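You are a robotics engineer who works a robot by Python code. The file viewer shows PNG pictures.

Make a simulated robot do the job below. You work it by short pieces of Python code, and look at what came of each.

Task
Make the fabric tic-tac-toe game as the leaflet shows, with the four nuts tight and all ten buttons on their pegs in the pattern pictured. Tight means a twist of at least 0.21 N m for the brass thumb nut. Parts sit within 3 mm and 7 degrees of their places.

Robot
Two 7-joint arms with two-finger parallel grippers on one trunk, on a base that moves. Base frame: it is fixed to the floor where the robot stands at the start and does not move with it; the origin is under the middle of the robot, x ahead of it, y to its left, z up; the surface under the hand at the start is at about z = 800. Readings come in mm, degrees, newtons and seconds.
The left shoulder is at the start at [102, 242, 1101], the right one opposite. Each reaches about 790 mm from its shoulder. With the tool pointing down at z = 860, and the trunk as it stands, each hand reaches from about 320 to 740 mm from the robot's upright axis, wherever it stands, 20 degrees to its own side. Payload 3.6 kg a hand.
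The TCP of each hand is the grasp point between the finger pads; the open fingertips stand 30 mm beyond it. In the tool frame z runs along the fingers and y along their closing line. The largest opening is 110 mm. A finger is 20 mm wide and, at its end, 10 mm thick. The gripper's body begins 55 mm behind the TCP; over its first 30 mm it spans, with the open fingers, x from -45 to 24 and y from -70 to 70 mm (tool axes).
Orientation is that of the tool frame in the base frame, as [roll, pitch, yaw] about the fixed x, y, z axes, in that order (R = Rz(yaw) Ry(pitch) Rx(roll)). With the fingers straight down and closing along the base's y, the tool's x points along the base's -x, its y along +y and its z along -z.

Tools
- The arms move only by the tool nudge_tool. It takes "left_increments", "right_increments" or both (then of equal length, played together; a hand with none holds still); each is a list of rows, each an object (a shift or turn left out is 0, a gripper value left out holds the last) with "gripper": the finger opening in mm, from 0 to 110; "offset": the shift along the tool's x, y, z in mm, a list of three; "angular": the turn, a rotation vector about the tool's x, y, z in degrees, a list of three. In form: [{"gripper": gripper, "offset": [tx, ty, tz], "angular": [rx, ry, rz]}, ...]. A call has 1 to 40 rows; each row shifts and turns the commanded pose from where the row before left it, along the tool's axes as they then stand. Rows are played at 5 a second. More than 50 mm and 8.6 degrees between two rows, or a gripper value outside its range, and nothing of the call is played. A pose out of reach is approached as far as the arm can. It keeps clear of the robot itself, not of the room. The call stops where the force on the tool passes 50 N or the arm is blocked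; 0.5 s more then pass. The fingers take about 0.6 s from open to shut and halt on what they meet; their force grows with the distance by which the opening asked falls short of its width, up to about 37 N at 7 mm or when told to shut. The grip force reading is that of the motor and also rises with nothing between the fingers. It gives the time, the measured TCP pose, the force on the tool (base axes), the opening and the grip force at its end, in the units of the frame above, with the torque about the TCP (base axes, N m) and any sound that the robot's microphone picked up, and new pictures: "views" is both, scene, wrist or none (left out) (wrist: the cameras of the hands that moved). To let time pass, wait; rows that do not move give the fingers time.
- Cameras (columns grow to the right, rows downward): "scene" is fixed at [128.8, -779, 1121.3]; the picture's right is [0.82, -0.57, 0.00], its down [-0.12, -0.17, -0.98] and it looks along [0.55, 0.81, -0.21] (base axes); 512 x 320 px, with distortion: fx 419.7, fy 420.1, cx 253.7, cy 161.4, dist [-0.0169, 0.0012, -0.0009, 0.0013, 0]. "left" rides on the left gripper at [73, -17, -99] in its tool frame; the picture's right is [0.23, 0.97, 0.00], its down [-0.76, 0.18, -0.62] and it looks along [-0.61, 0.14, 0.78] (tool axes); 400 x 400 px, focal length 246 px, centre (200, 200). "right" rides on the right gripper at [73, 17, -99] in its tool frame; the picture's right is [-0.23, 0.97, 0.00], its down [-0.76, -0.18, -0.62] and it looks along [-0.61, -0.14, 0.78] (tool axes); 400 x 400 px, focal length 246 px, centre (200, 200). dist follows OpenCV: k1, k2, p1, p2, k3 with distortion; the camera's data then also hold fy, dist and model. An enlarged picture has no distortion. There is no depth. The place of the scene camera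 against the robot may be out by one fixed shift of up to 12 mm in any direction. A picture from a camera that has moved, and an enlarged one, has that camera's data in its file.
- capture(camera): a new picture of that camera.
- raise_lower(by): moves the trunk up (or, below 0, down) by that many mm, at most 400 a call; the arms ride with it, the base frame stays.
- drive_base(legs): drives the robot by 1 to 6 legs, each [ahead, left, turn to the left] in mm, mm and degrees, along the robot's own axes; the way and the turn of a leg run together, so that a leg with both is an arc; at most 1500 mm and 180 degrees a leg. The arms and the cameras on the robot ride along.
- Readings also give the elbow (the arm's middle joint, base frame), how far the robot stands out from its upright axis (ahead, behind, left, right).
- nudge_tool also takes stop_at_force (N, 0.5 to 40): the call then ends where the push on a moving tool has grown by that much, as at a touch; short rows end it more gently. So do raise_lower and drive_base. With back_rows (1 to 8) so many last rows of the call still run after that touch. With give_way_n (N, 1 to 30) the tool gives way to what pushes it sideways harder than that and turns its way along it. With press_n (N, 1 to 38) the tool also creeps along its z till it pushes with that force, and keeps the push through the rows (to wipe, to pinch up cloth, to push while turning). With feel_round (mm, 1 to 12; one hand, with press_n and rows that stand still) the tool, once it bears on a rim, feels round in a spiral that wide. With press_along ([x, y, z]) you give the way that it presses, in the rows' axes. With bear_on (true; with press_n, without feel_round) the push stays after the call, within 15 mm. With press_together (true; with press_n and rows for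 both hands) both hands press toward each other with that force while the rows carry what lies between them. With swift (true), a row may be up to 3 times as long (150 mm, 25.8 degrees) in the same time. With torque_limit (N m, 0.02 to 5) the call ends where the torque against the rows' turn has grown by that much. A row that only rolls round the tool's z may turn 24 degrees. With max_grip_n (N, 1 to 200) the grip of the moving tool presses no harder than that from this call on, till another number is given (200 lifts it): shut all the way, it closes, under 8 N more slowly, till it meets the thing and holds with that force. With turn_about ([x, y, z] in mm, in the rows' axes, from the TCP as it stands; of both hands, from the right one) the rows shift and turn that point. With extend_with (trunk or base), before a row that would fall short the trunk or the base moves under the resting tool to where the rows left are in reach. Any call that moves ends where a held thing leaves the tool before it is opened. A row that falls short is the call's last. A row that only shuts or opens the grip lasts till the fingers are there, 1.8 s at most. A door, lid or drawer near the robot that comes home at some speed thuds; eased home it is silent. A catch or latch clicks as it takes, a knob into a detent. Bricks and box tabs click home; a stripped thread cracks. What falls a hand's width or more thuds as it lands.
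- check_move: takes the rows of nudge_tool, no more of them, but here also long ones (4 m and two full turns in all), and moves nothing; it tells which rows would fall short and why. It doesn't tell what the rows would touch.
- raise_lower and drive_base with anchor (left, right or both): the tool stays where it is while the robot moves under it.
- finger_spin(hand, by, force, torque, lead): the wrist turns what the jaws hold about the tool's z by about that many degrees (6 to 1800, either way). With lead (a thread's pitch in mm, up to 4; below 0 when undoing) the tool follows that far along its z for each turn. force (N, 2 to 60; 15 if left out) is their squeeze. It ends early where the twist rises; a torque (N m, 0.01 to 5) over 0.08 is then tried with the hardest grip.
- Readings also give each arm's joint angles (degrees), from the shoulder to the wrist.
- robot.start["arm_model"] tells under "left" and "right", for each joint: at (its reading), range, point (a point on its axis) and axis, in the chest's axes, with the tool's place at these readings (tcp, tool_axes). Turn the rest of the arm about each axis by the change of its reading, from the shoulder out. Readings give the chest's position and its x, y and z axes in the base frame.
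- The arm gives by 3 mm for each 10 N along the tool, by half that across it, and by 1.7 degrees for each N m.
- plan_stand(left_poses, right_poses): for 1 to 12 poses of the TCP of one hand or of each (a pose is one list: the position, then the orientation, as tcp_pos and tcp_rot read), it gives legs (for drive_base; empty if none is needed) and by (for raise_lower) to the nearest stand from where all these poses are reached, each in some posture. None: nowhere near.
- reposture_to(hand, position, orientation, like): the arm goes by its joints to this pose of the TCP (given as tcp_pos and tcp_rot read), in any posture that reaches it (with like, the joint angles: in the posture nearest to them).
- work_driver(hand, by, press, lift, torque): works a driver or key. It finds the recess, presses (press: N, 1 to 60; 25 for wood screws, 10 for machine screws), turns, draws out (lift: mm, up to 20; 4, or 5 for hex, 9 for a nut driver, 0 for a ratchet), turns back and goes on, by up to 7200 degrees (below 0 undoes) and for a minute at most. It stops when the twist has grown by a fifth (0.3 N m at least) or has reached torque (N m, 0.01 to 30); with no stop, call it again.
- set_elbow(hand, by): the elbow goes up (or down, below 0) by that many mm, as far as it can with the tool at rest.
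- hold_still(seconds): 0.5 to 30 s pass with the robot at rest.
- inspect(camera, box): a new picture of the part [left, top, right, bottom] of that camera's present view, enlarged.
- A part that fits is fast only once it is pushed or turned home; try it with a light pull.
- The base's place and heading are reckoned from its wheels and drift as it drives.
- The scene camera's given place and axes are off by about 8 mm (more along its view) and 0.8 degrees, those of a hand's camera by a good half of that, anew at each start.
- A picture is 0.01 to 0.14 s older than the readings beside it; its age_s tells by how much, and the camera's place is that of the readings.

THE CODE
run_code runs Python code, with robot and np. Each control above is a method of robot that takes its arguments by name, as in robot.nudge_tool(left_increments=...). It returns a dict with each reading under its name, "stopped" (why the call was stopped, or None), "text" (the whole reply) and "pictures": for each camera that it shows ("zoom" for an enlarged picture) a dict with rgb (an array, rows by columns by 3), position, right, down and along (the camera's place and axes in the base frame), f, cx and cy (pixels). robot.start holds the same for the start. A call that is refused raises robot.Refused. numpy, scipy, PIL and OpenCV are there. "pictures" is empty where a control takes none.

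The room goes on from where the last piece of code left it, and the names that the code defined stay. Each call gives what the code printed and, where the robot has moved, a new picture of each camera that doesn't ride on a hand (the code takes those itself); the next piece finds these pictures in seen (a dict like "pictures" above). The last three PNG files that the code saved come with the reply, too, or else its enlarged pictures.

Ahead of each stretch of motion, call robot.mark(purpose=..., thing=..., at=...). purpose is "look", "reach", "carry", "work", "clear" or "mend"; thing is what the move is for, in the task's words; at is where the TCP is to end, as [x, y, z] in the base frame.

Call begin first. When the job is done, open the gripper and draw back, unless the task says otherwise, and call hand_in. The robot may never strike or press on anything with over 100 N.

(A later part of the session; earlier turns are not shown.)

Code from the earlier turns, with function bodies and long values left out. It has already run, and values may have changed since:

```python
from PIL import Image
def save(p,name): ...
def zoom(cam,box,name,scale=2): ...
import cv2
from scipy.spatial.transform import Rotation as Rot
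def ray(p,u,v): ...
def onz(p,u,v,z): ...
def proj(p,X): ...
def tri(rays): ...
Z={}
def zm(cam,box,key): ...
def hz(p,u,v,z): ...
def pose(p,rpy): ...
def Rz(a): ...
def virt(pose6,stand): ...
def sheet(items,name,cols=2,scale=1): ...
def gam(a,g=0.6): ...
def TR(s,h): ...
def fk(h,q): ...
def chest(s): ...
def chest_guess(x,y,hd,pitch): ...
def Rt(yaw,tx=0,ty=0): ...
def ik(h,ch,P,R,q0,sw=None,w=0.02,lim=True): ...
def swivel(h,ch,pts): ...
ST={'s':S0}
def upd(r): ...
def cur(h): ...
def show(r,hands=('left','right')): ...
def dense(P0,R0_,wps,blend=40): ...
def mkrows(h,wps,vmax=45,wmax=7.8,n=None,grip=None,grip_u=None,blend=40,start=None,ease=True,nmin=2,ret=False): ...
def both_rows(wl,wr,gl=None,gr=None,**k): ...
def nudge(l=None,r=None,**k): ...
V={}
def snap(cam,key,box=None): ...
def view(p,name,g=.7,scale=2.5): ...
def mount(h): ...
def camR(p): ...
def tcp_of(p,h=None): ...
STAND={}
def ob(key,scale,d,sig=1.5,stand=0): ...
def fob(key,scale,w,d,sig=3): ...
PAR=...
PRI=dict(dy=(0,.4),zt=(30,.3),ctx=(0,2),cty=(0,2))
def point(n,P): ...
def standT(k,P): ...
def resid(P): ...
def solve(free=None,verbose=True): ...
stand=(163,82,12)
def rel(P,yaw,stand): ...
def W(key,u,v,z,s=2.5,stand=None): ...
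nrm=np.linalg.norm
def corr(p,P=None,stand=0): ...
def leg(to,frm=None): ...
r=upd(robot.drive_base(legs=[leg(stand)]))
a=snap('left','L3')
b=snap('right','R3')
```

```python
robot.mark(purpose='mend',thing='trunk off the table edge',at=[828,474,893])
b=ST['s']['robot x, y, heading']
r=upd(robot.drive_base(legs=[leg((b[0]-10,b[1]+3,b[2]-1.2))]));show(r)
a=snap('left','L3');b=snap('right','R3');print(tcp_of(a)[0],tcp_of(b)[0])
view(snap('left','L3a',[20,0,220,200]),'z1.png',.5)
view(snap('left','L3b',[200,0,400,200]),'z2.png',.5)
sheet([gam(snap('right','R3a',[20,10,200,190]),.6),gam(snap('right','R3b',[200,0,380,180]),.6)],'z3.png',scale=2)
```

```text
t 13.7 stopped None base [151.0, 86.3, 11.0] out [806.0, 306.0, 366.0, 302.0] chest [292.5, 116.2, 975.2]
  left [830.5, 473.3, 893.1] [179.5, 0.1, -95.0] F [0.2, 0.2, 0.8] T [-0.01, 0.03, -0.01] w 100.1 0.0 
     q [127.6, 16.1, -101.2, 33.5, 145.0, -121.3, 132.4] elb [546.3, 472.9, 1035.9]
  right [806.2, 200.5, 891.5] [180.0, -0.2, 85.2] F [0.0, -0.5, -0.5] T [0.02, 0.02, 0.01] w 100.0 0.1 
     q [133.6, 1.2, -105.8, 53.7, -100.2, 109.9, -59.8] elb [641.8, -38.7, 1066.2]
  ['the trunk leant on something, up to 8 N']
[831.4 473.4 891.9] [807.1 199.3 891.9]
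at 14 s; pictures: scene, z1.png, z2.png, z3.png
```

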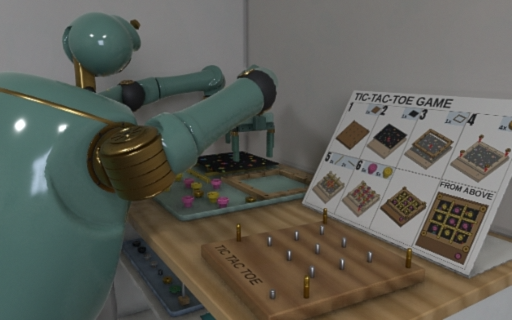

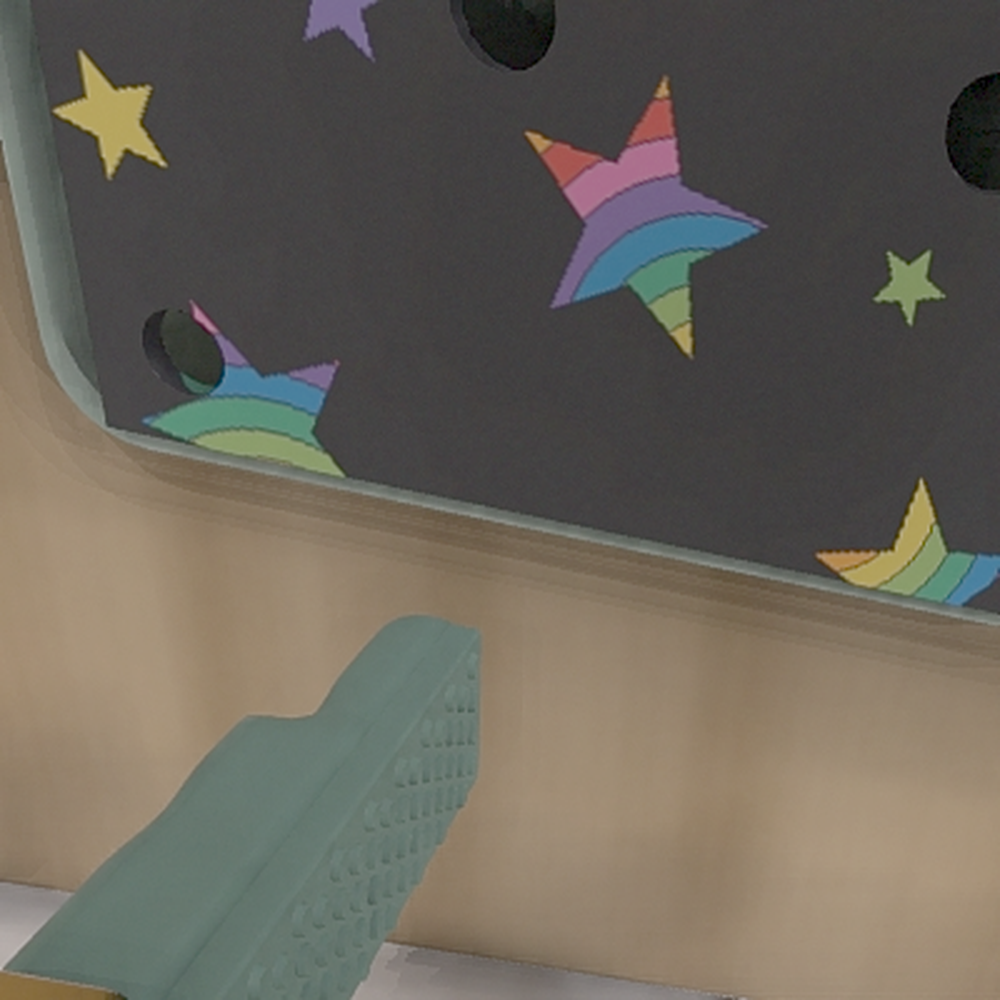

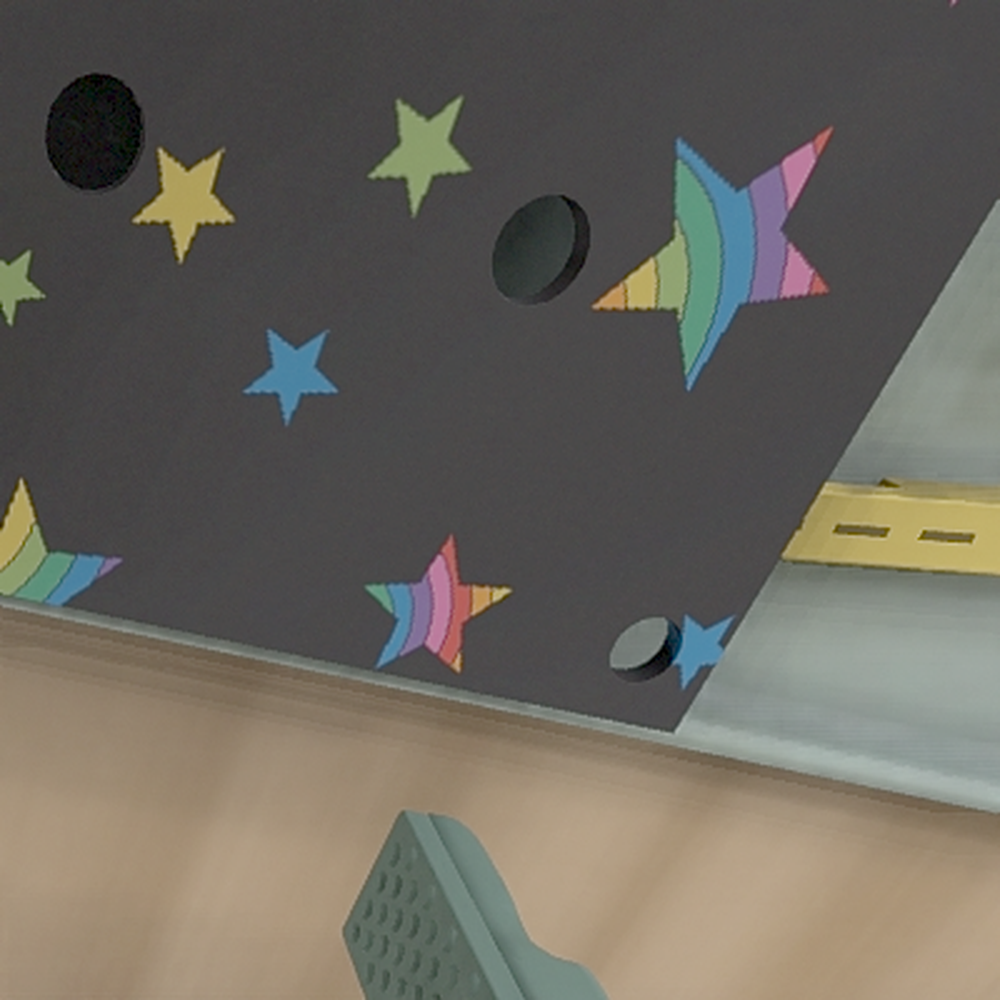

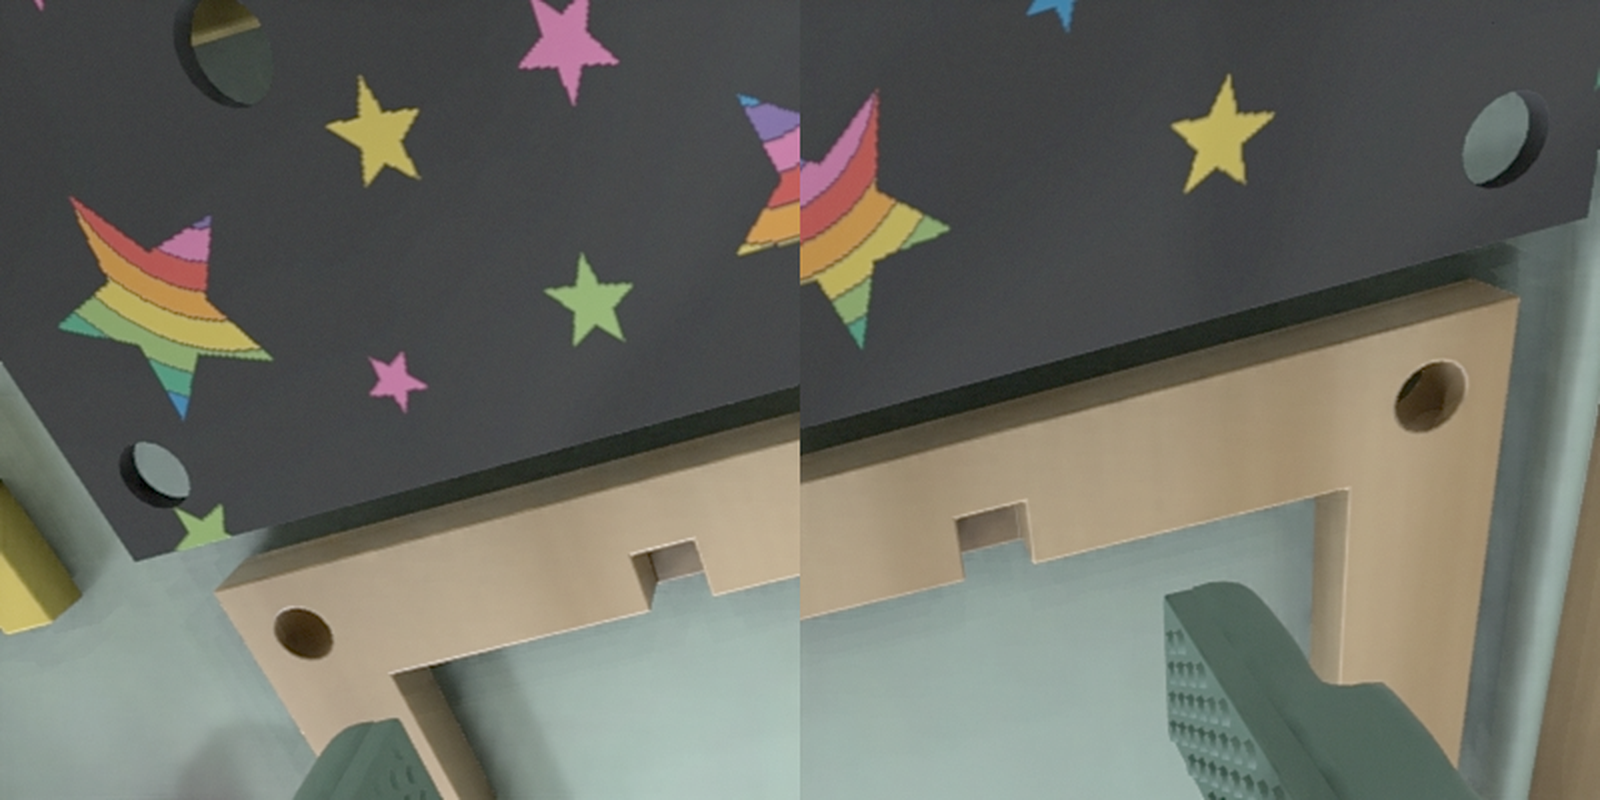

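```python
def newstand(k,like=None):
    for a in 'xyt': PAR['S%d%s'%(k,a)]=PAR['S%d%s'%(like,a)] if like else 0;PRI['S%d%s'%(k,a)]=(0,20 if a!='t' else 2)
    PAR['S%dz'%k]=0;PRI['S%dz'%k]=(0,.7)
newstand(1)
ob('L3a',2.5,dict(cFL=(106,426),hFL=(183,352)),2,stand=1)
ob('L3b',2.5,dict(gML=(95,132),gNL=(541,250),hNL=(646,650),cNL=(676,732)),1.5,stand=1)
ob('R3a',2,dict(hNR=(155,474),cNR=(135,561),fNL=(304,633)),1.5,stand=1)
ob('R3b',2,dict(hFR=(705,139),cFR=(788,217),fFL=(631,396)),1.5,stand=1)
solve()
def toS(X,k):
    R,t=standT(k,PAR);return R.T@(np.array(X,float)-t)
for n in ('cNL','cFL','cNR','cFR','fNL','fFL'): print(n,toS(point(n,PAR),1))
# thickness of fabric from hole's lower rim
c=corr(V['R3b'],stand=1);X=point('hFR',PAR)
for th in (3,4,5): 
    a=np.linspace(0,6.28,100);q=proj(c,X+np.c_[4.8*np.cos(a),4.8*np.sin(a),-th+0*a])*2;print(th,q[:,0].max())
q=proj(c,X+np.c_[4.8*np.cos(a),4.8*np.sin(a),0*a])*2;print(q[:,0].min(),q[:,0].max())
```

```text
bx=575.45(0.38) by=-310.91(0.34) bt=-7.81(0.09) sa=91.36(0.19) sb=103.45(0.15) pa=53.65(0.17) pb=61.79(0.17) zs=855.45(0.69) zp=841.45(0.68) fx=807.71(0.25) fy=103.53(0.20) ft=-3.56(0.08) zf=820.30(0.59) cx=823.13(0.31) cy=342.79(0.34) ct=-3.79(0.09) cz=832.83(0.60) ctx=-0.03(0.08) cty=-0.03(0.12) mg=10.99(0.11) zB=825.83(0.48) zN=820.01(0.59) wx=9.92(0.06) dy=1.23(0.13) zt=30.03(0.30) left0=1.87(0.21) left1=3.61(0.27) left2=-8.49(0.56) left3=-0.33(0.06) left4=-0.32(0.06) left5=-0.40(0.05) right0=2.29(0.20) right1=-2.06(0.29) right2=-1.64(0.57) right3=0.06(0.08) right4=0.09(0.06) right5=0.28(0.04) scene0=-4.77(1.02) scene1=3.91(1.28) scene2=10.79(2.12) scene3=-0.29(0.06) scene4=0.52(0.06) scene5=0.09(0.08) Y1x=546.24(0.54) Y1y=226.37(0.70) Y2x=601.32(0.29) Y2y=72.33(0.21) Y3x=607.65(0.57) Y3y=172.26(0.71) Y4x=615.87(0.33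) Y4y=301.55(0.34) Y5x=590.81(0.49) Y5y=440.00(0.65) P1x=537.30(0.39) P1y=78.12(0.49) P2x=610.45(0.33) P2y=220.98(0.25) P3x=599.09(0.47) P3y=391.23(0.62) P4x=666.18(0.42) P4y=170.37(0.43) P5x=597.90(0.28) P5y=22.32(0.21) N1x=590.47(0.55) N1y=128.43(0.68) N2x=668.28(0.21) N2y=10.63(0.21) p10x=433.93(0.52) p10y=-376.67(0.58) p10z=836.15(0.82) leftf=0.11(0.18) rightf=0.50(0.24) scenef=0.01(0.21) S1x=-2.77(0.42) S1y=-1.44(0.42) S1t=-0.05(0.09) S1z=-0.08(0.40)
rms 0.7752544651808703 [('c', 'Y2', [-3.6, -2.9]), ('L1a', 'cFR', [2.4, 0.8]), ('R2b', 'fNR', [-1.2, 2.6]), ('R3b', 'fFL', [-0.2, -2.5])]
cNL [730.9 465.3 832.8]
cFL [935.2 452.  832.9]
cNR [716.  236.9 832.9]
cFR [920.3 223.6 833. ]
fNL [725.5 214.  820.4]
fFL [907.9 202.8 820.4]
3 735.6468630567625
4 731.2862227427548
5 726.9765937455298
662.4495697096073 749.0440726137888
at 14 s; pictures: none, as the robot has not moved
```

```python
CUR={}
def cur(h):
    key=(h,ST['s']['t'])
    if key not in CUR: CUR[key]=tcp_of(snap(h,'_'+h))
    return CUR[key]
def rpy(R): return np.round(Rot.from_matrix(R).as_euler('xyz',degrees=True),2).tolist()
yawc=PAR['ct']-PAR['S1t'];ey=Rz(yawc)@[0,1,0];Cf=toS([PAR['cx'],PAR['cy'],PAR['cz']],1);hw=PAR['sb']+PAR['mg']
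zt=Cf[2]-8.2+30
pl=Cf+ey*(hw+14);pr=Cf-ey*(hw+14);pl[2]=pr[2]=zt;print(pl,pr)
robot.mark(purpose='reach',thing='fabric',at=pl.tolist())
up=np.array([0,0,16.])
rl,rr=both_rows([(pl+up,Rt(yawc-90)),(pl,)],[(pr+up,Rt(yawc+90)),(pr,)],vmax=14,blend=8)
t=robot.check_move(left_increments=rl,right_increments=rr)['text'];print(len(rl),t)
if t.startswith('every'):
    r=nudge(rl,rr);show(r)
    a=snap('left','L4');b=snap('right','R4');sheet([gam(a,.6),gam(b,.7)],'z1.png',scale=2)
    for h in ('left','right'): print(cur(h)[0],rpy(cur(h)[1]))
    view(snap('scene','S4',[190,140,290,190]),'z2.png',.7,2)
```

```text
[833.9 472.6 854.7] [817.2 216.3 854.7]
5 every row is in reach
t 15.6 stopped None base [150.9, 86.3, 11.0] out [808.0, 306.0, 378.0, 298.0] chest [291.3, 116.9, 975.2]
  left [833.0, 471.0, 853.2] [180.0, 0.0, -94.0] F [-0.3, -0.3, -0.9] T [0.01, -0.04, 0.02] w 100.1 0.0 
     q [124.3, 18.1, -101.1, 37.6, 140.4, -114.8, 131.8] elb [543.3, 483.0, 1020.5]
  right [814.6, 216.8, 856.7] [-179.9, -0.1, 86.4] F [-0.2, 0.4, -0.4] T [0.0, -0.02, -0.01] w 100.0 0.0 
     q [128.9, -2.8, -106.6, 47.7, -100.7, 107.0, -61.4] elb [638.4, -18.1, 1043.9]
  ["left joints allow a turn about the tool's z of: [320.0, -50.0]", "right joints allow a turn about the tool's z of: [240.0, -110.0]"]
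[833.5 473.2 854.8] [-179.99, -0.02, -93.85]
[815.9 216.2 855.5] [-179.8, -0.06, 86.1]
at 16 s; pictures: scene, z1.png, z2.png
```

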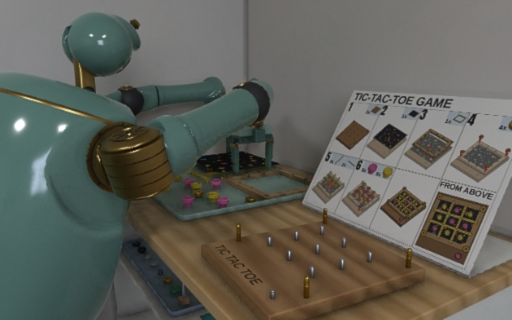

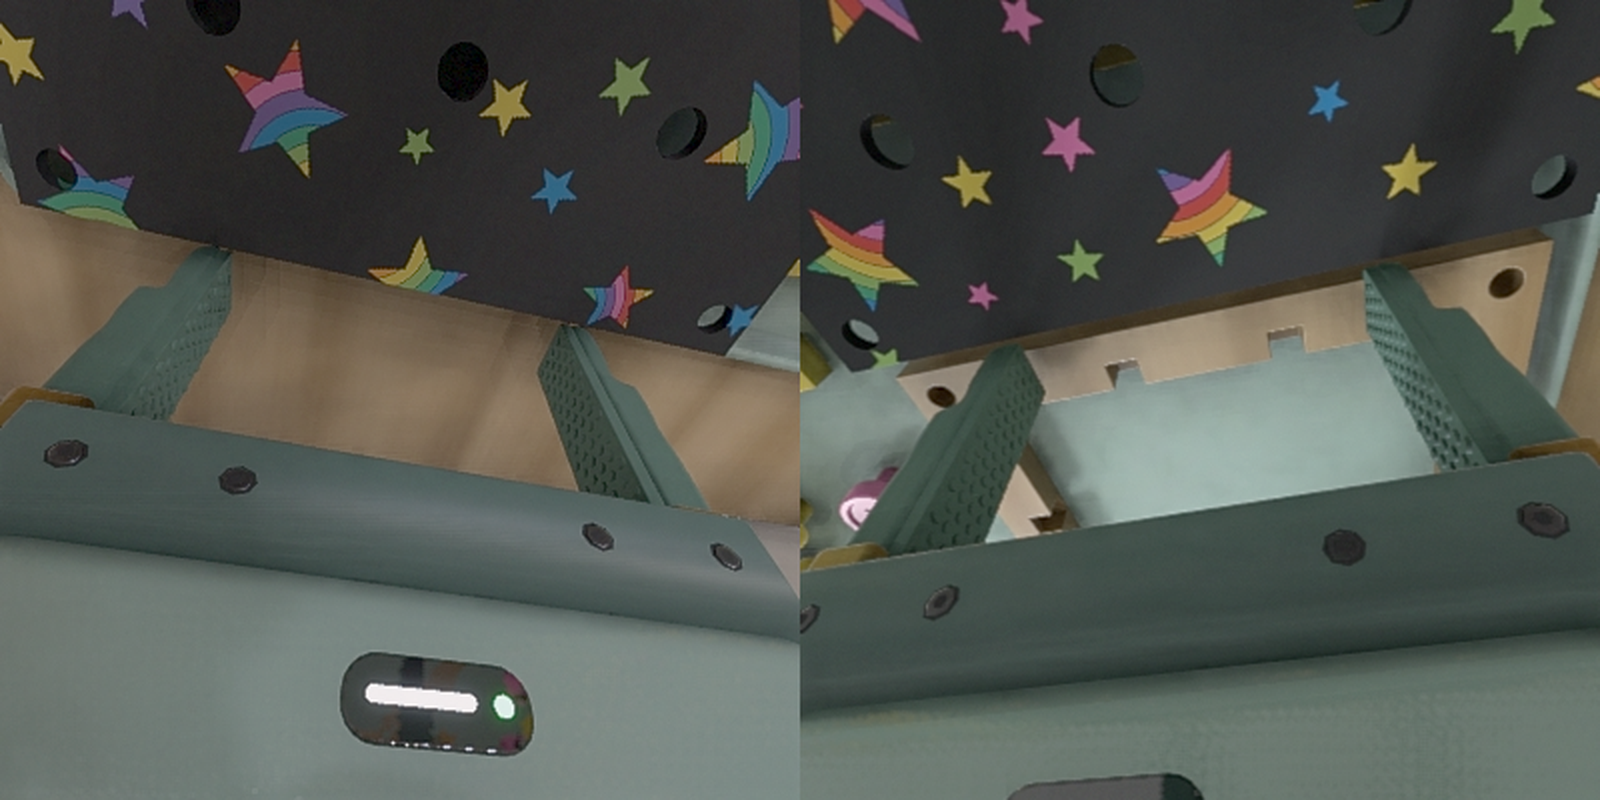

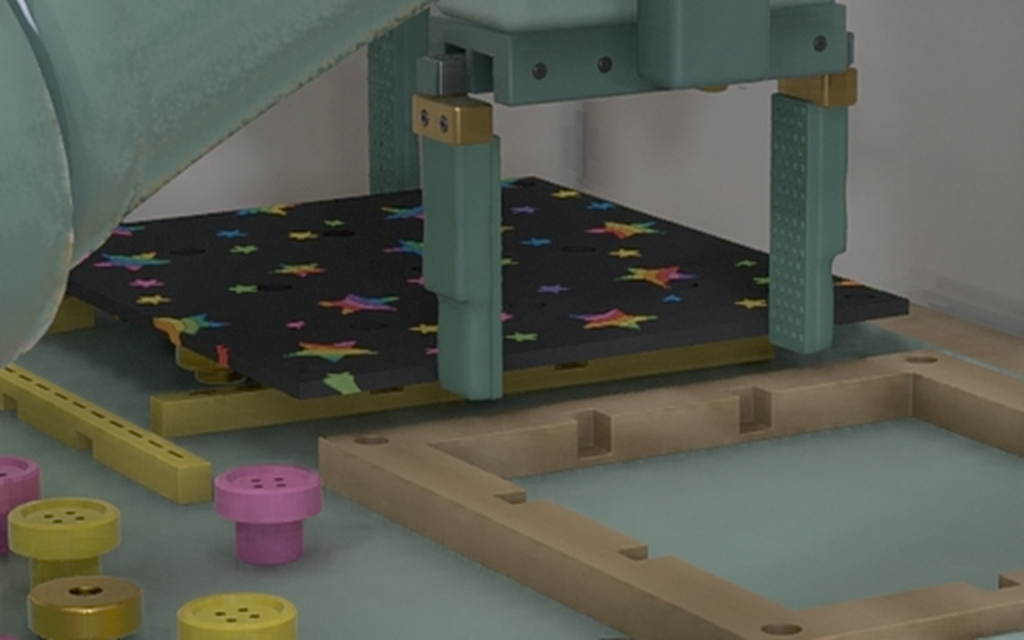

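```python
def mid():
    tl,_=cur('left');tr,Rr=cur('right');return [float(x) for x in Rr.T@((tl-tr)/2)]
robot.mark(purpose='carry',thing='fabric',at=[585,-188,880])
still=[{'offset':[0,0,0]}]*5
r=nudge(still,still,press_n=10,press_together=True,turn_about=mid());show(r)
for h in ('left','right'): print(cur(h)[0],rpy(cur(h)[1]))
print(nrm(cur('left')[0]-cur('right')[0]))
a=snap('left','L5');b=snap('right','R5');sheet([gam(a,.6),gam(b,.7)],'z1.png',scale=2)
view(snap('scene','S5',[190,140,290,190]),'z2.png',.7,2)
```

```text
t 16.8 stopped None base [150.9, 86.3, 11.0] out [807.0, 306.0, 379.0, 299.0] chest [291.2, 116.8, 975.2]
  left [832.5, 470.6, 855.2] [180.0, 0.6, -93.8] F [0.9, 10.4, 0.3] T [0.25, -0.01, 0.02] w 100.2 0.7 
     q [124.5, 18.1, -101.3, 38.7, 140.0, -114.6, 133.0] elb [543.8, 483.4, 1020.3]
  right [816.2, 221.6, 857.1] [-179.8, 0.5, 86.4] F [-1.0, -10.4, 0.7] T [-0.25, 0.05, 0.09] w 100.0 0.0 
     q [128.8, -4.9, -107.3, 44.4, -100.7, 108.2, -63.3] elb [640.7, -7.0, 1039.8]
  ["left joints allow a turn about the tool's z of: [320.0, -40.0]", "right joints allow a turn about the tool's z of: [240.0, -110.0]"]
[832.6 470.3 855.5] [-179.98, 0.75, -93.56]
[817.5 221.7 855.7] [-179.88, 0.58, 86.09]
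249.06499741533045
at 17 s; pictures: scene, z1.png, z2.png
```

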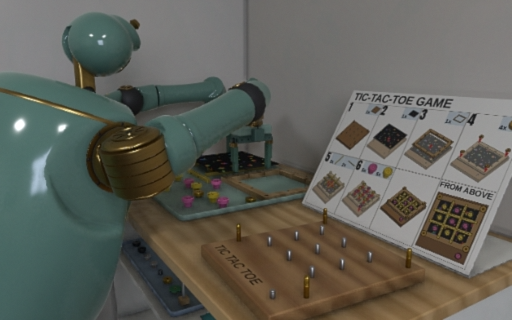

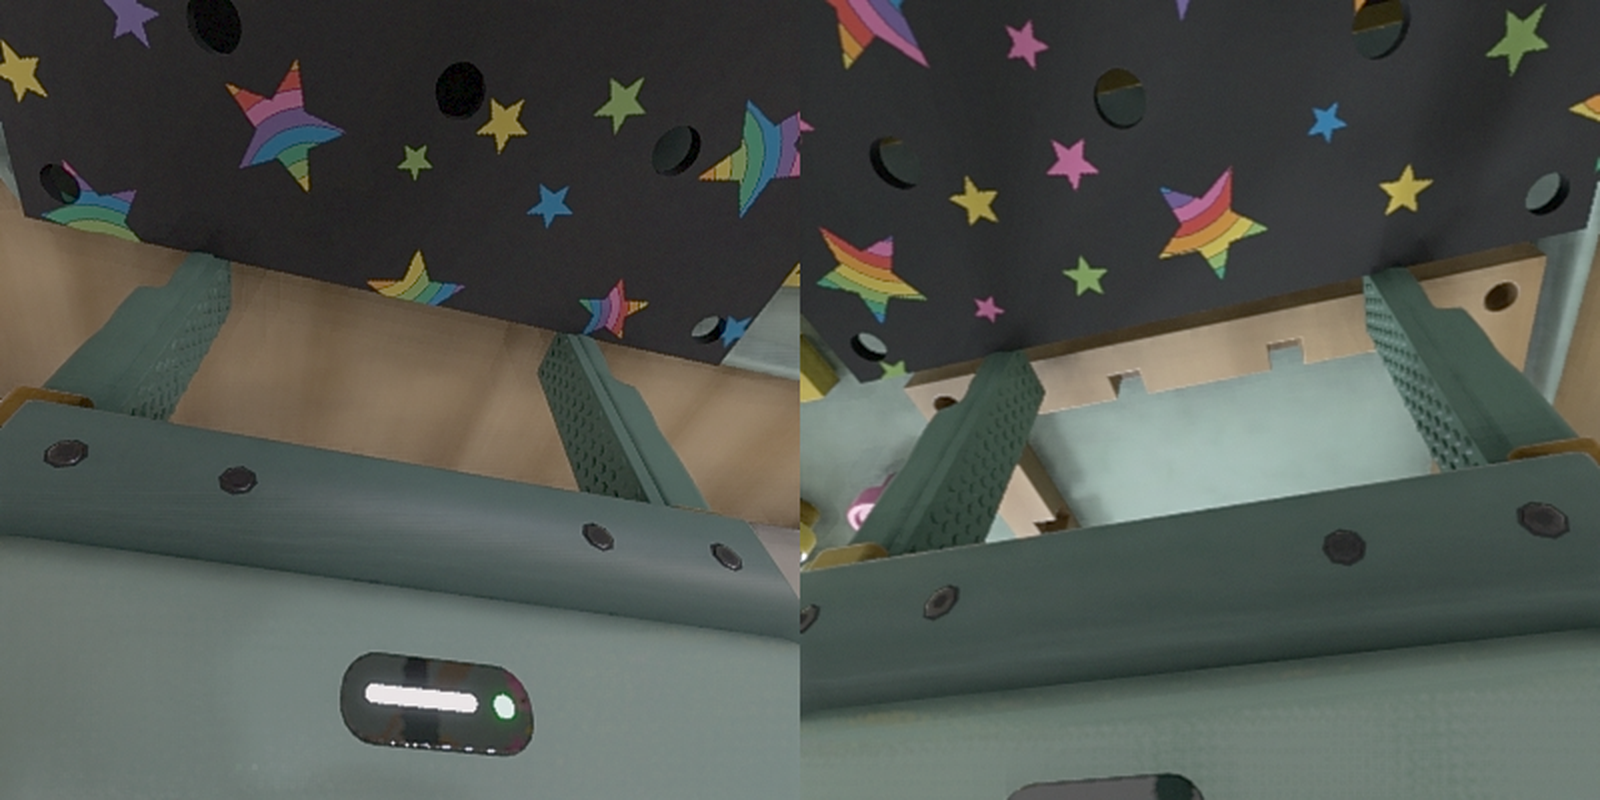

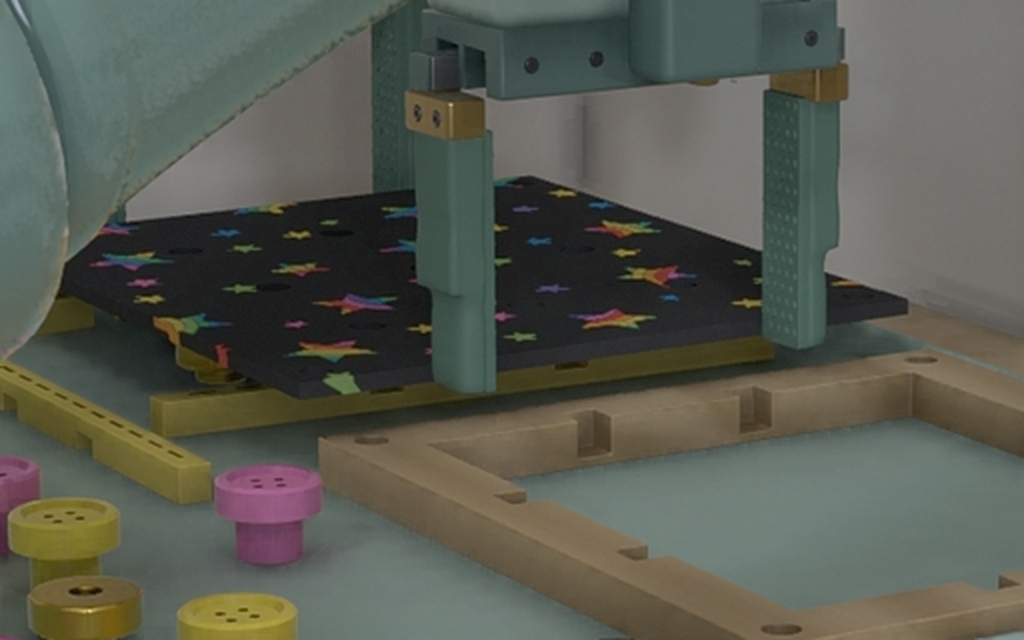

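```python
def pair_rows(wps,vmax=25,wmax=3,blend=20,nmin=2):
    # wps: (shift of the middle, yaw change in degrees [, tilt rotvec]) relative to the present middle
    tl,Rl=cur('left');tr,Rr=cur('right');m=(tl+tr)/2;out=[]
    for R in (Rl,Rr):
        W_=[(m+np.array(w[0],float),Rot.from_rotvec(np.radians(w[2] if len(w)>2 else [0,0,0])).as_matrix()@Rz(w[1])@R) for w in wps]
        out.append(mkrows('left',W_,vmax=vmax,wmax=wmax,blend=blend,start=(m,R),nmin=nmin))
    assert len(out[0])==len(out[1])
    return out
def pair(wps,n=10,**k):
    rl,rr=pair_rows(wps,**k)
    r=nudge(rl,rr,press_n=n,press_together=True,turn_about=mid());show(r)
    for h in ('left','right'): print(cur(h)[0],rpy(cur(h)[1]))
    print(nrm(cur('left')[0]-cur('right')[0]));return r
wps=[([-2,-2,28],0),([-22,-22,50],0)]
rl,rr=pair_rows(wps,vmax=14,blend=12);t=robot.check_move(left_increments=rl,right_increments=rr)['text'];print(len(rl),t)
if t.startswith('every'):
    r=pair(wps,vmax=14,blend=12)
    a=snap('left','L6');b=snap('right','R6');sheet([gam(a,.6),gam(b,.7)],'z1.png',scale=2)
    view(snap('scene','S6',[170,125,290,195]),'z2.png',.7,2)
```

```text
6 every row is in reach
t 18.4 stopped None base [150.9, 86.3, 11.0] out [782.0, 306.0, 399.0, 303.0] chest [291.3, 116.7, 975.2]
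  left [811.4, 448.5, 905.5] [180.0, 0.6, -93.9] F [1.4, 8.9, -0.1] T [0.26, -0.02, -0.04] w 100.2 0.1 
     q [130.8, 21.4, -101.3, 49.5, 145.7, -120.0, 143.4] elb [528.3, 495.5, 1053.7]
  right [793.5, 197.7, 904.8] [-179.9, 0.4, 86.3] F [-1.2, -7.8, 0.4] T [-0.24, 0.03, 0.01] w 100.0 0.0 
     q [135.5, 2.0, -105.5, 56.8, -99.6, 111.0, -59.3] elb [638.0, -41.8, 1082.0]
  ["left joints allow a turn about the tool's z of: [340.0, -40.0]", "right joints allow a turn about the tool's z of: [250.0, -110.0]"]
[810.6 447.  904.6] [179.84, 0.66, -93.64]
[794.5 200.3 903.5] [-179.9, 0.36, 86.1]
247.2392387134157
at 18 s; pictures: scene, z1.png, z2.png
```

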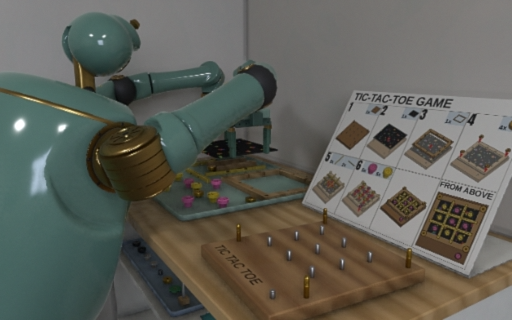

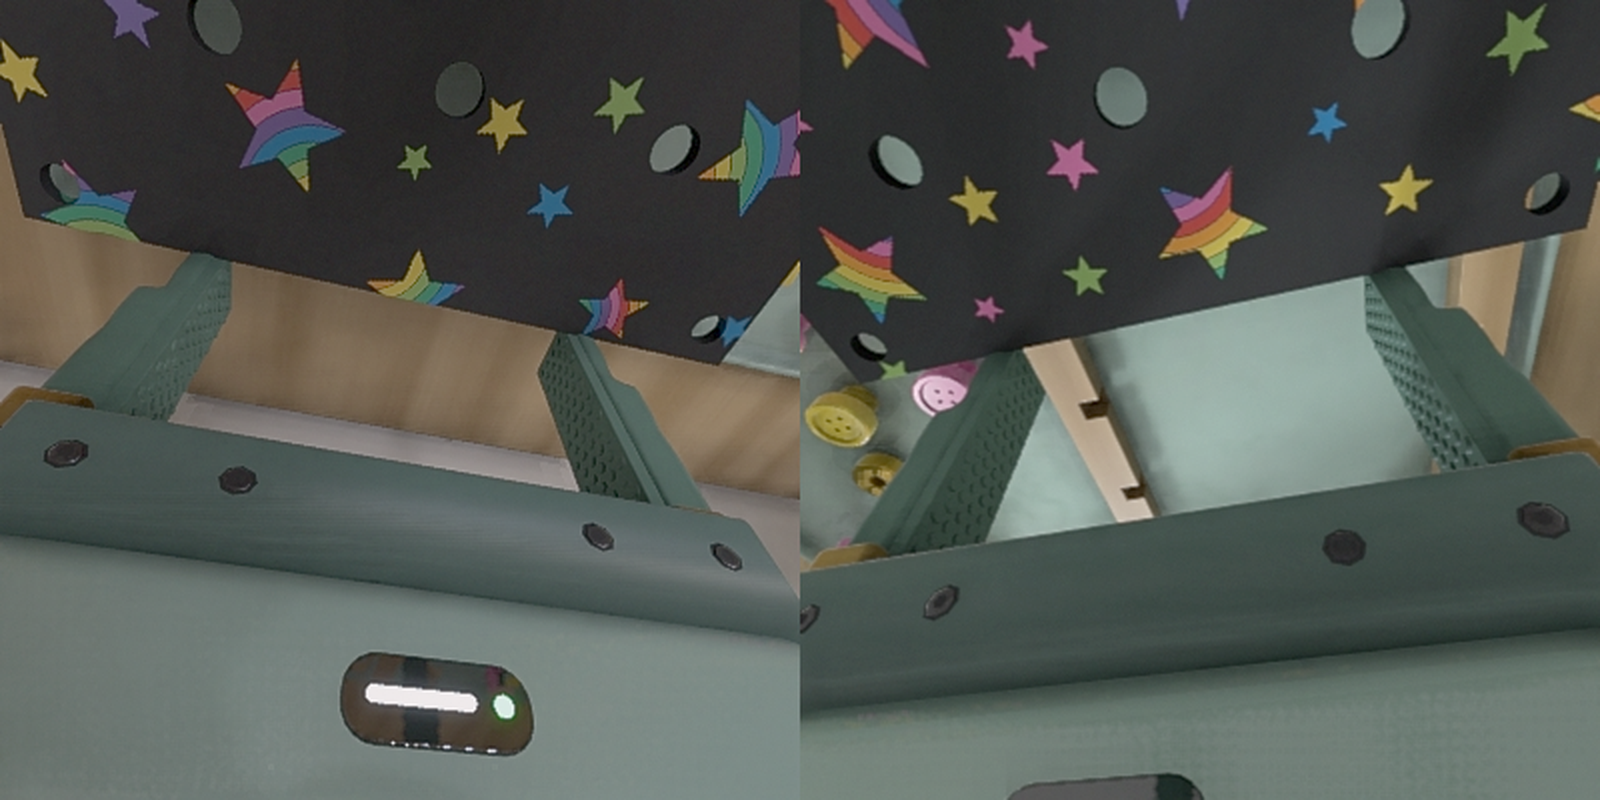

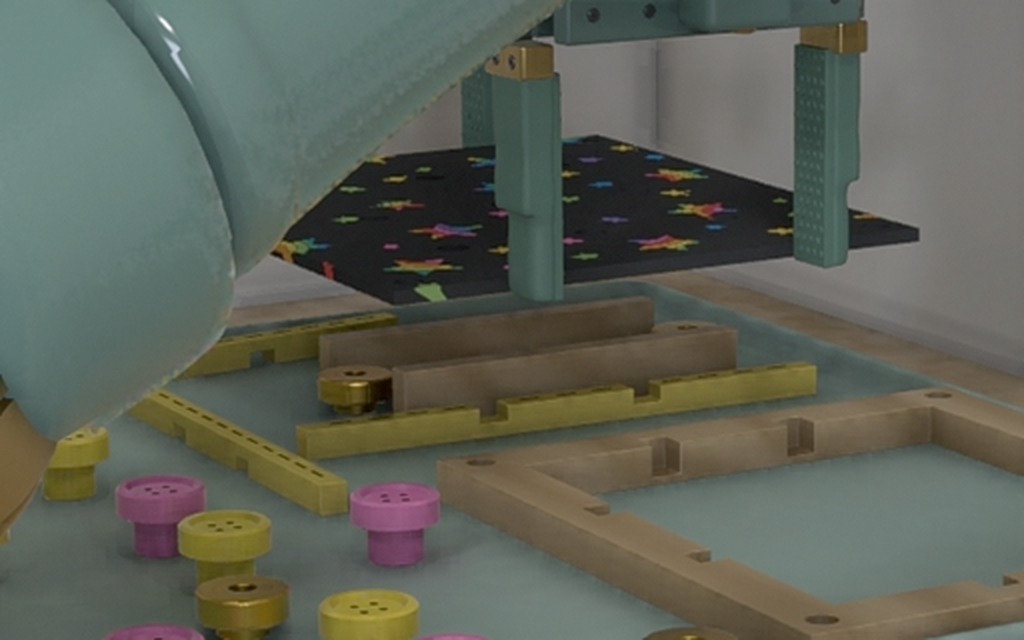

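```python
print('N3',W('S6',355,374,820,2),'N4',W('S6',687,327,820,2))
print('rail1',W('S6',395,369,828.8,2),W('S6',737,330,828.8,2),'rail2',W('S6',322,336,828.8,2),W('S6',652,298,828.8,2))
print('stripB',W('S6',302,428,818,2),W('S6',812,364,818,2),'stripD end',W('S6',392,315,818,2))
print('stripC',W('L1b',202,331,818),W('L1b',506,667,818),'stripA',W('L1b',909,477,818),W('lt',552,473,818),'stripD',W('L1b',628,632,818))
```

```text
N3 [752.5 349.6 820. ] N4 [897.6 346.6 820. ]
rail1 [749.5 315.1 828.8] [887.1 298.4 828.8] rail2 [754.6 378.  828.8] [893.6 364.9 828.8]
stripB [701.  295.5 818. ] [904.3 274.4 818. ] stripD end [819.6 439.3 818. ]
stripC [675.2 228.3 818. ] [687.3 406.7 818. ] stripA [534.2 450.5 818. ] [519.2 247.5 818. ] stripD [642.5 429.9 818. ]
at 18 s; pictures: none, as the robot has not moved
```

```python
p=snap('scene','leaf2',[360,115,415,155]);view(p,'z1.png',.6,2)
def topdown(c,center,yaw,z,size=(260,240),s=3):
    j,i=np.meshgrid(np.arange(size[0]*s),np.arange(size[1]*s))
    X=np.stack([size[1]/2-(i+.5)/s,size[0]/2-(j+.5)/s,0*i],-1)@Rz(yaw).T+[center[0],center[1],z]
    q=proj(c,X).astype(np.float32)-.5
    return cv2.remap(c['rgb'],q[...,0],q[...,1],cv2.INTER_CUBIC)
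Image.fromarray(gam(topdown(corr(V['L1a']),(PAR['cx'],PAR['cy']),PAR['ct'],PAR['cz']),.6)).save('z2.png')
def test_pair(stand):
    b=ST['s']['robot x, y, heading'];tl,Rl=cur('left');tr,Rr=cur('right');e=Rz(PAR['bt'])@[0,124,0];c=np.array([PAR['bx'],PAR['by'],904])
    wl=rel(c+e,PAR['bt']-90,stand);wr=rel(c-e,PAR['bt']+90,stand)
    rl,rr=both_rows([wl],[wr]);return np.round((wl[0]+wr[0]-tl-tr)/2),round(PAR['bt']-stand[2]+b[2]+3.7,1),robot.check_move(left_increments=rl,right_increments=rr)['text'][:200]
for s_ in [(130,-138,-15),(130,-250,-5),(130,-330,0),(50,-330,0),(0,-330,0),(-50,-330,0),(-50,-250,-5),(-80,-250,-5),(-80,-150,-15),(-50,-100,-25)]: print(s_,*test_pair(s_))
```

```text
(130, -138, -15) [-175. -198.   -0.] 21.9 left hand would fall short: row 7, 8, 9 (row 7: joint 1, 7 at its end (1 is at the shoulder); short by 8.0 mm and 1.0 degrees; another posture of the arm reaches the last pose; with extend_with the ro
(130, -250, -5) [-207. -173.   -0.] 11.9 left hand would fall short: row 8 (row 8: joint 1, 7 at its end (1 is at the shoulder); short by 15.0 mm and 1.0 degrees; another posture of the arm reaches the last pose; with extend_with the robot l
(130, -330, 0) [-218. -134.   -0.] 6.9 every row is in reach
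(50, -330, 0) [-139. -118.   -0.] 6.9 every row is in reach
(0, -330, 0) [ -90. -109.   -0.] 6.9 every row is in reach
(-50, -330, 0) [-41. -99.  -0.] 6.9 every row is in reach
(-50, -250, -5) [ -34. -124.   -0.] 11.9 every row is in reach
(-80, -250, -5) [  -5. -115.   -0.] 11.9 every row is in reach
(-80, -150, -15) [  8. -95.  -0.] 21.9 every row is in reach
(-50, -100, -25) [-22. -40.  -0.] 31.9 every row is in reach
at 18 s; pictures: scene, z1.png, z2.png
```

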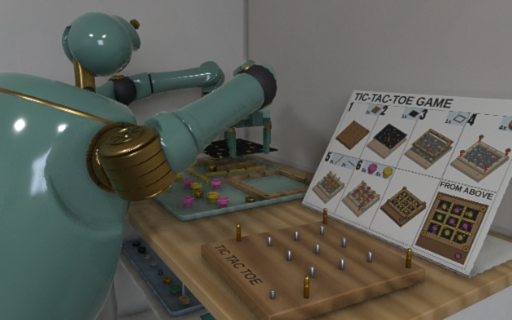

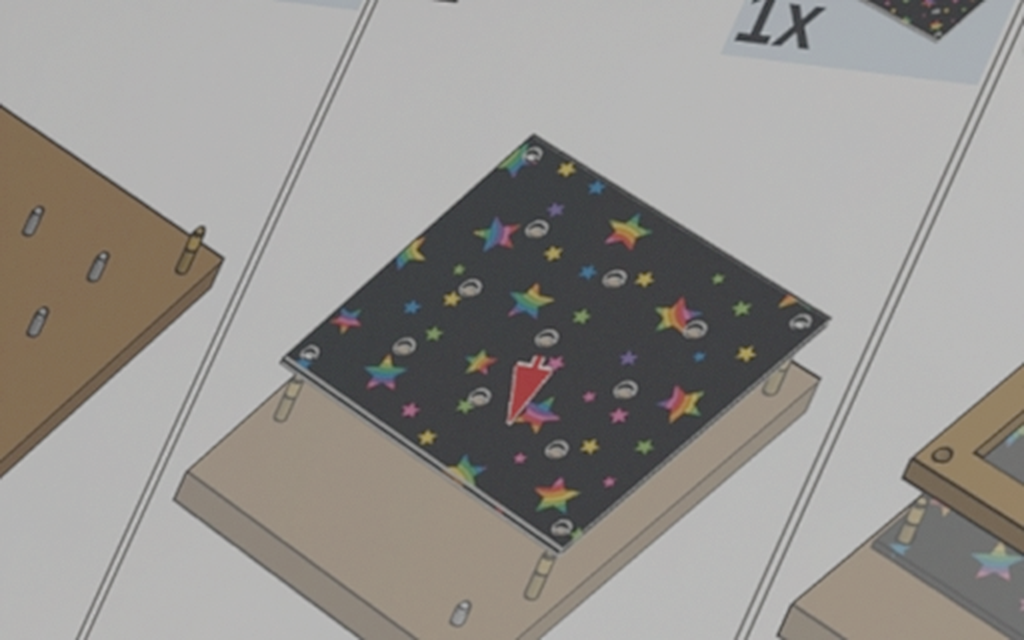

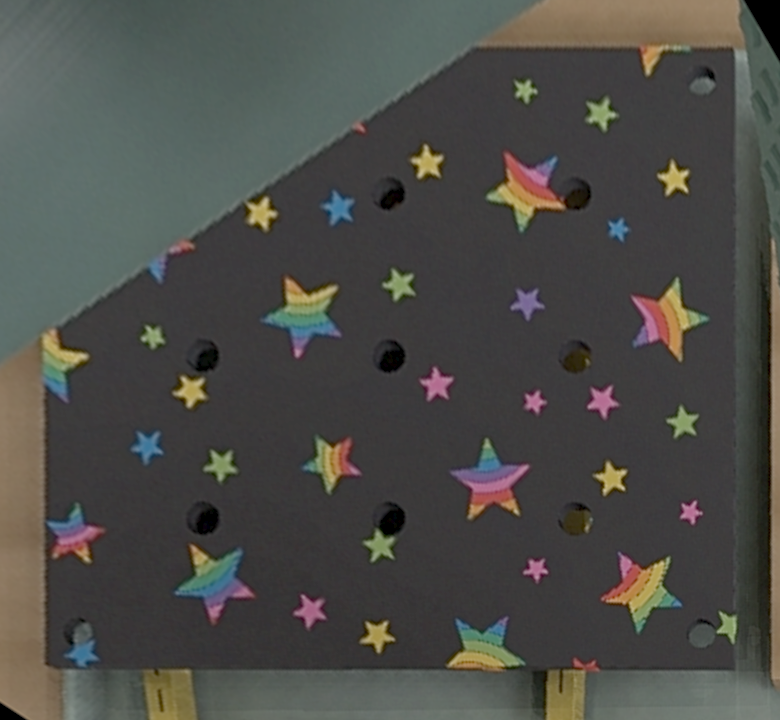

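```python
Z['sall']['cam']='scene';V['sall']=Z['sall']
cs=corr(V['sall']);cr=corr(V['R1b'])
BL,e=tri([ray(cs,906/3,607/3),ray(cr,388/2.5,842/2.5)]);BR=onz(cs,1397/3,820/3,BL[2]);print(BL,e,BR)
u=(BR-BL)/nrm(BR-BL);nn=np.array([-u[1],u[0],0]);o,d=ray(cs,1060/3,273/3);t=((BL-o)@u)/(d@u);TL=o+t*d;print('TL',TL,nn)
def leaf_clear(X):
    X=np.array(X);s=(X-BL)@u;f=(X-BL)@nn-(X[2]-BL[2])*((TL-BL)@nn)/(TL[2]-BL[2])
    return np.hypot(max(-s,0),max(-f,0))
def sim_legs(stands):
    b=np.array(ST['s']['robot x, y, heading']);tl,Rl=cur('left');tr,Rr=cur('right');m=(tl+tr)/2
    pts=[m+Rz(-3.7)@[i*102.4,j*114.4,-25] for i in (-1,1) for j in (-1,1)]+[tr+Rr@[-45,s*72,-55] for s in(-1,1)]+[tr+Rr@[-10,s*65,30] for s in(-1,1)]
    pts=[Rz(-b[2])@(p-[b[0],b[1],0]) for p in pts];legs=[]
    for s_ in stands:
        l=leg(s_,list(b));legs.append(l);mn=[]
        for k in range(50):
            b=b+np.r_[(Rz(b[2]+l[2]/100)@[l[0]/50,l[1]/50,0])[:2],l[2]/50]
            mn.append(min(leaf_clear(Rz(b[2])@p+[b[0],b[1],0]) for p in pts))
        print(l,b,'min clear',round(min(mn)),'fabric',Rz(b[2])@np.mean(pts[:4],0)+[b[0],b[1],0])
    return legs
legs=sim_legs([(0,20,9),(-85,-240,-9)])
print(test_pair((-85,-240,-9)))
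```

```text
[766.7 -58.1 807.1] [0.6, 0.6] [ 738.5 -470.8  807.1]
TL [ 913.6  -68.2 1064.9] [ 1.  -0.1  0. ]
[-160.1, -39.1, -2.0] [ 0. 20.  9.] min clear 177 fabric [659.6 234.5 879. ]
[-85.4, -261.1, -18.0] [ -85. -240.   -9.] min clear 39 fabric [ 608.5 -239.8  879. ]
(array([ -7., -78.,  -0.]), np.float64(15.9), 'every row is in reach')
at 18 s; pictures: scene
```

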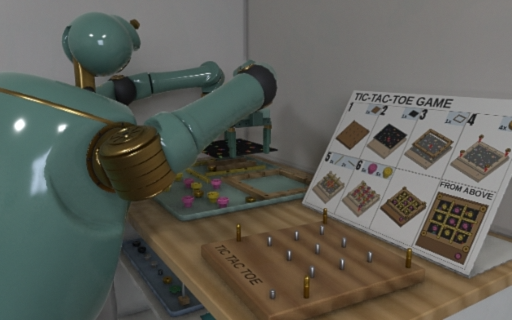

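```python
legs=sim_legs([(-5,15,8),(-98,-245,-9)])
r=upd(robot.drive_base(legs=legs));show(r)
for h in ('left','right'): print(cur(h)[0],rpy(cur(h)[1]))
a=snap('left','L7');b=snap('right','R7');sheet([gam(a,.6),gam(b,.7)],'z1.png',scale=2)
view(snap('scene','S7',[190,160,440,320]),'z2.png',.7,2)
```

```text
[-165.5, -44.6, -3.0] [-5. 15.  8.] min clear 165 fabric [658.2 218.  879. ]
[-91.1, -261.8, -17.0] [ -98. -245.   -9.] min clear 49 fabric [ 595.5 -244.8  879. ]
t 21.6 stopped None base [-101.8, -252.6, -8.1] out [781.0, 326.0, 401.0, 302.0] chest [40.8, -269.7, 975.0]
  left [640.9, -130.1, 904.3] [180.0, 0.8, -113.1] F [4.6, 9.9, -0.1] T [0.21, -0.09, 0.11] w 100.2 0.0 
     q [130.8, 21.7, -101.3, 50.1, 145.6, -119.9, 143.6] elb [389.8, 10.3, 1053.4]
  right [542.7, -358.2, 905.0] [-179.9, 0.5, 66.9] F [-4.5, -8.4, -0.1] T [-0.23, 0.12, 0.12] w 100.0 0.0 
     q [135.6, 2.0, -105.6, 56.8, -99.6, 111.1, -59.4] elb [315.2, -536.9, 1082.9]
[ 640.3 -130.3  905. ] [-179.94, 0.7, -112.85]
[ 542.6 -360.8  904.5] [-179.93, 0.61, 66.81]
at 22 s; pictures: scene, z1.png, z2.png
```

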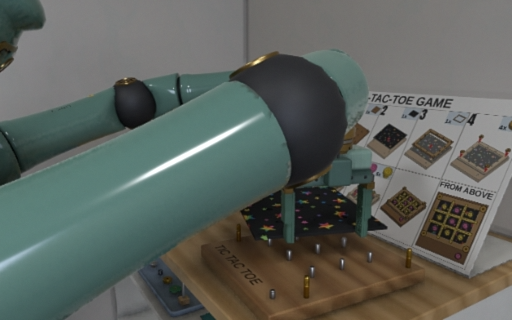

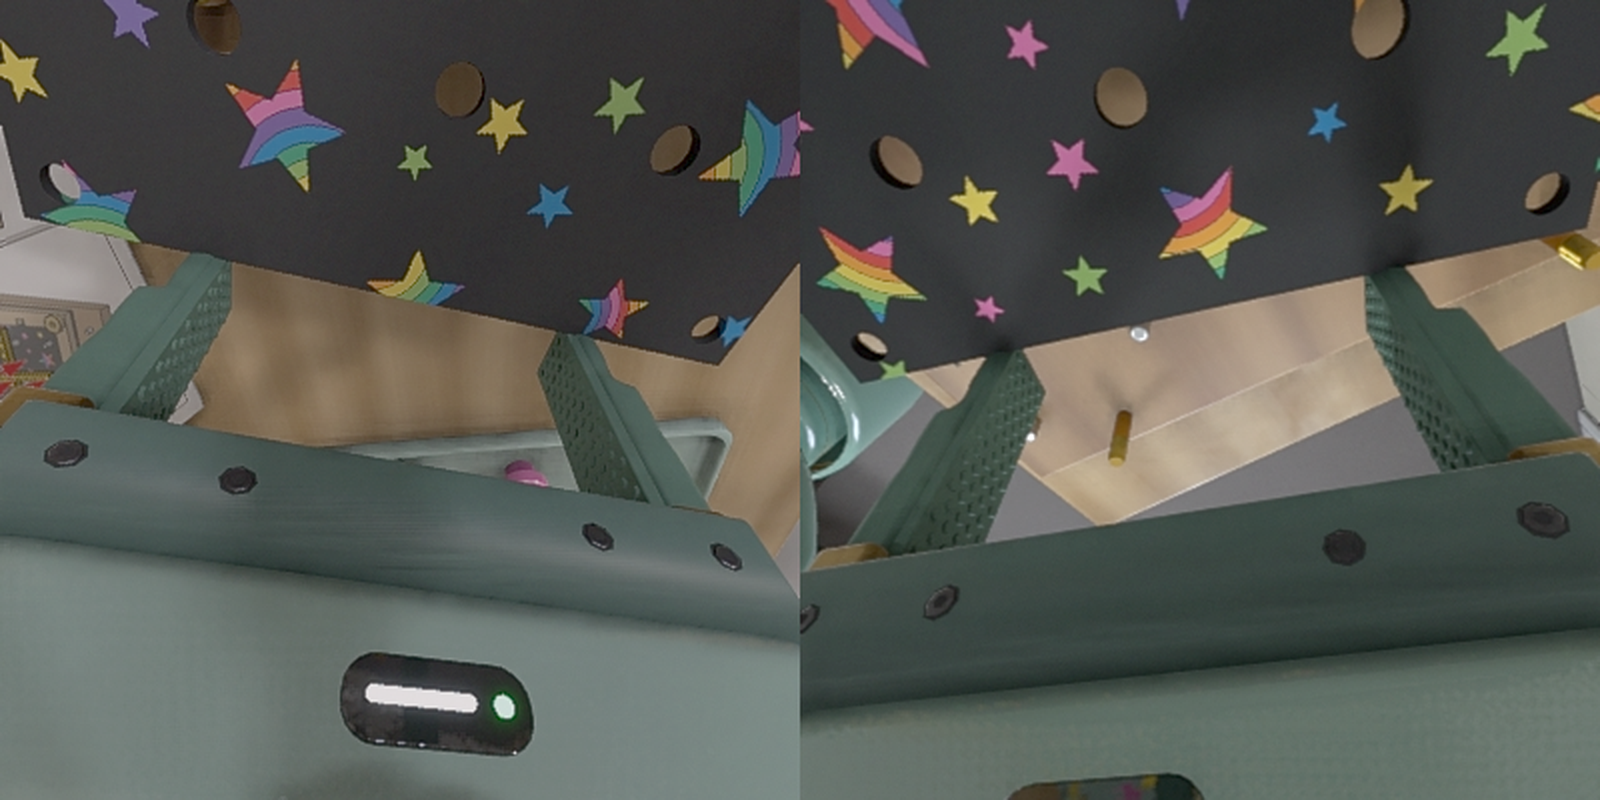

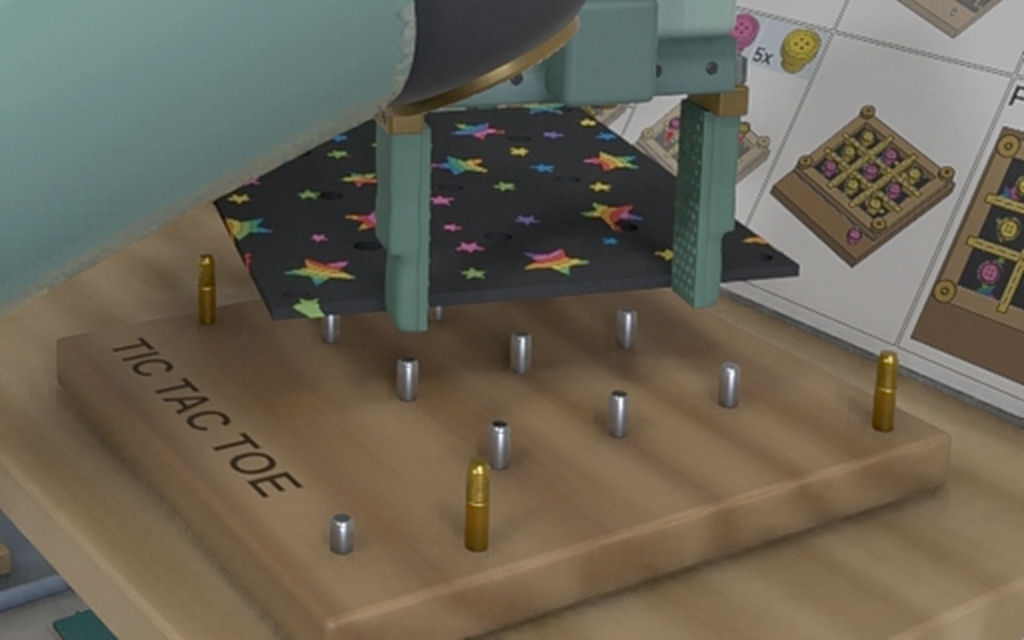

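```python
sheet([gam(snap('right','R7a',[10,30,210,230+10]),.6),gam(snap('right','R7b',[200,0,400,200]),.6)],'z1.png',scale=2)
sheet([gam(snap('left','L7a',[0,0,200,200]),.5),gam(snap('left','L7b',[200,0,400,200]),.5)],'z2.png',scale=2)
sheet([gam(snap('scene','S7a',[228,195,348,270]),.55),gam(snap('scene','S7b',[305,195,425,270]),.55)],'z3.png',cols=1,scale=2)
```

```text
at 22 s; pictures: z1.png, z2.png, z3.png
```

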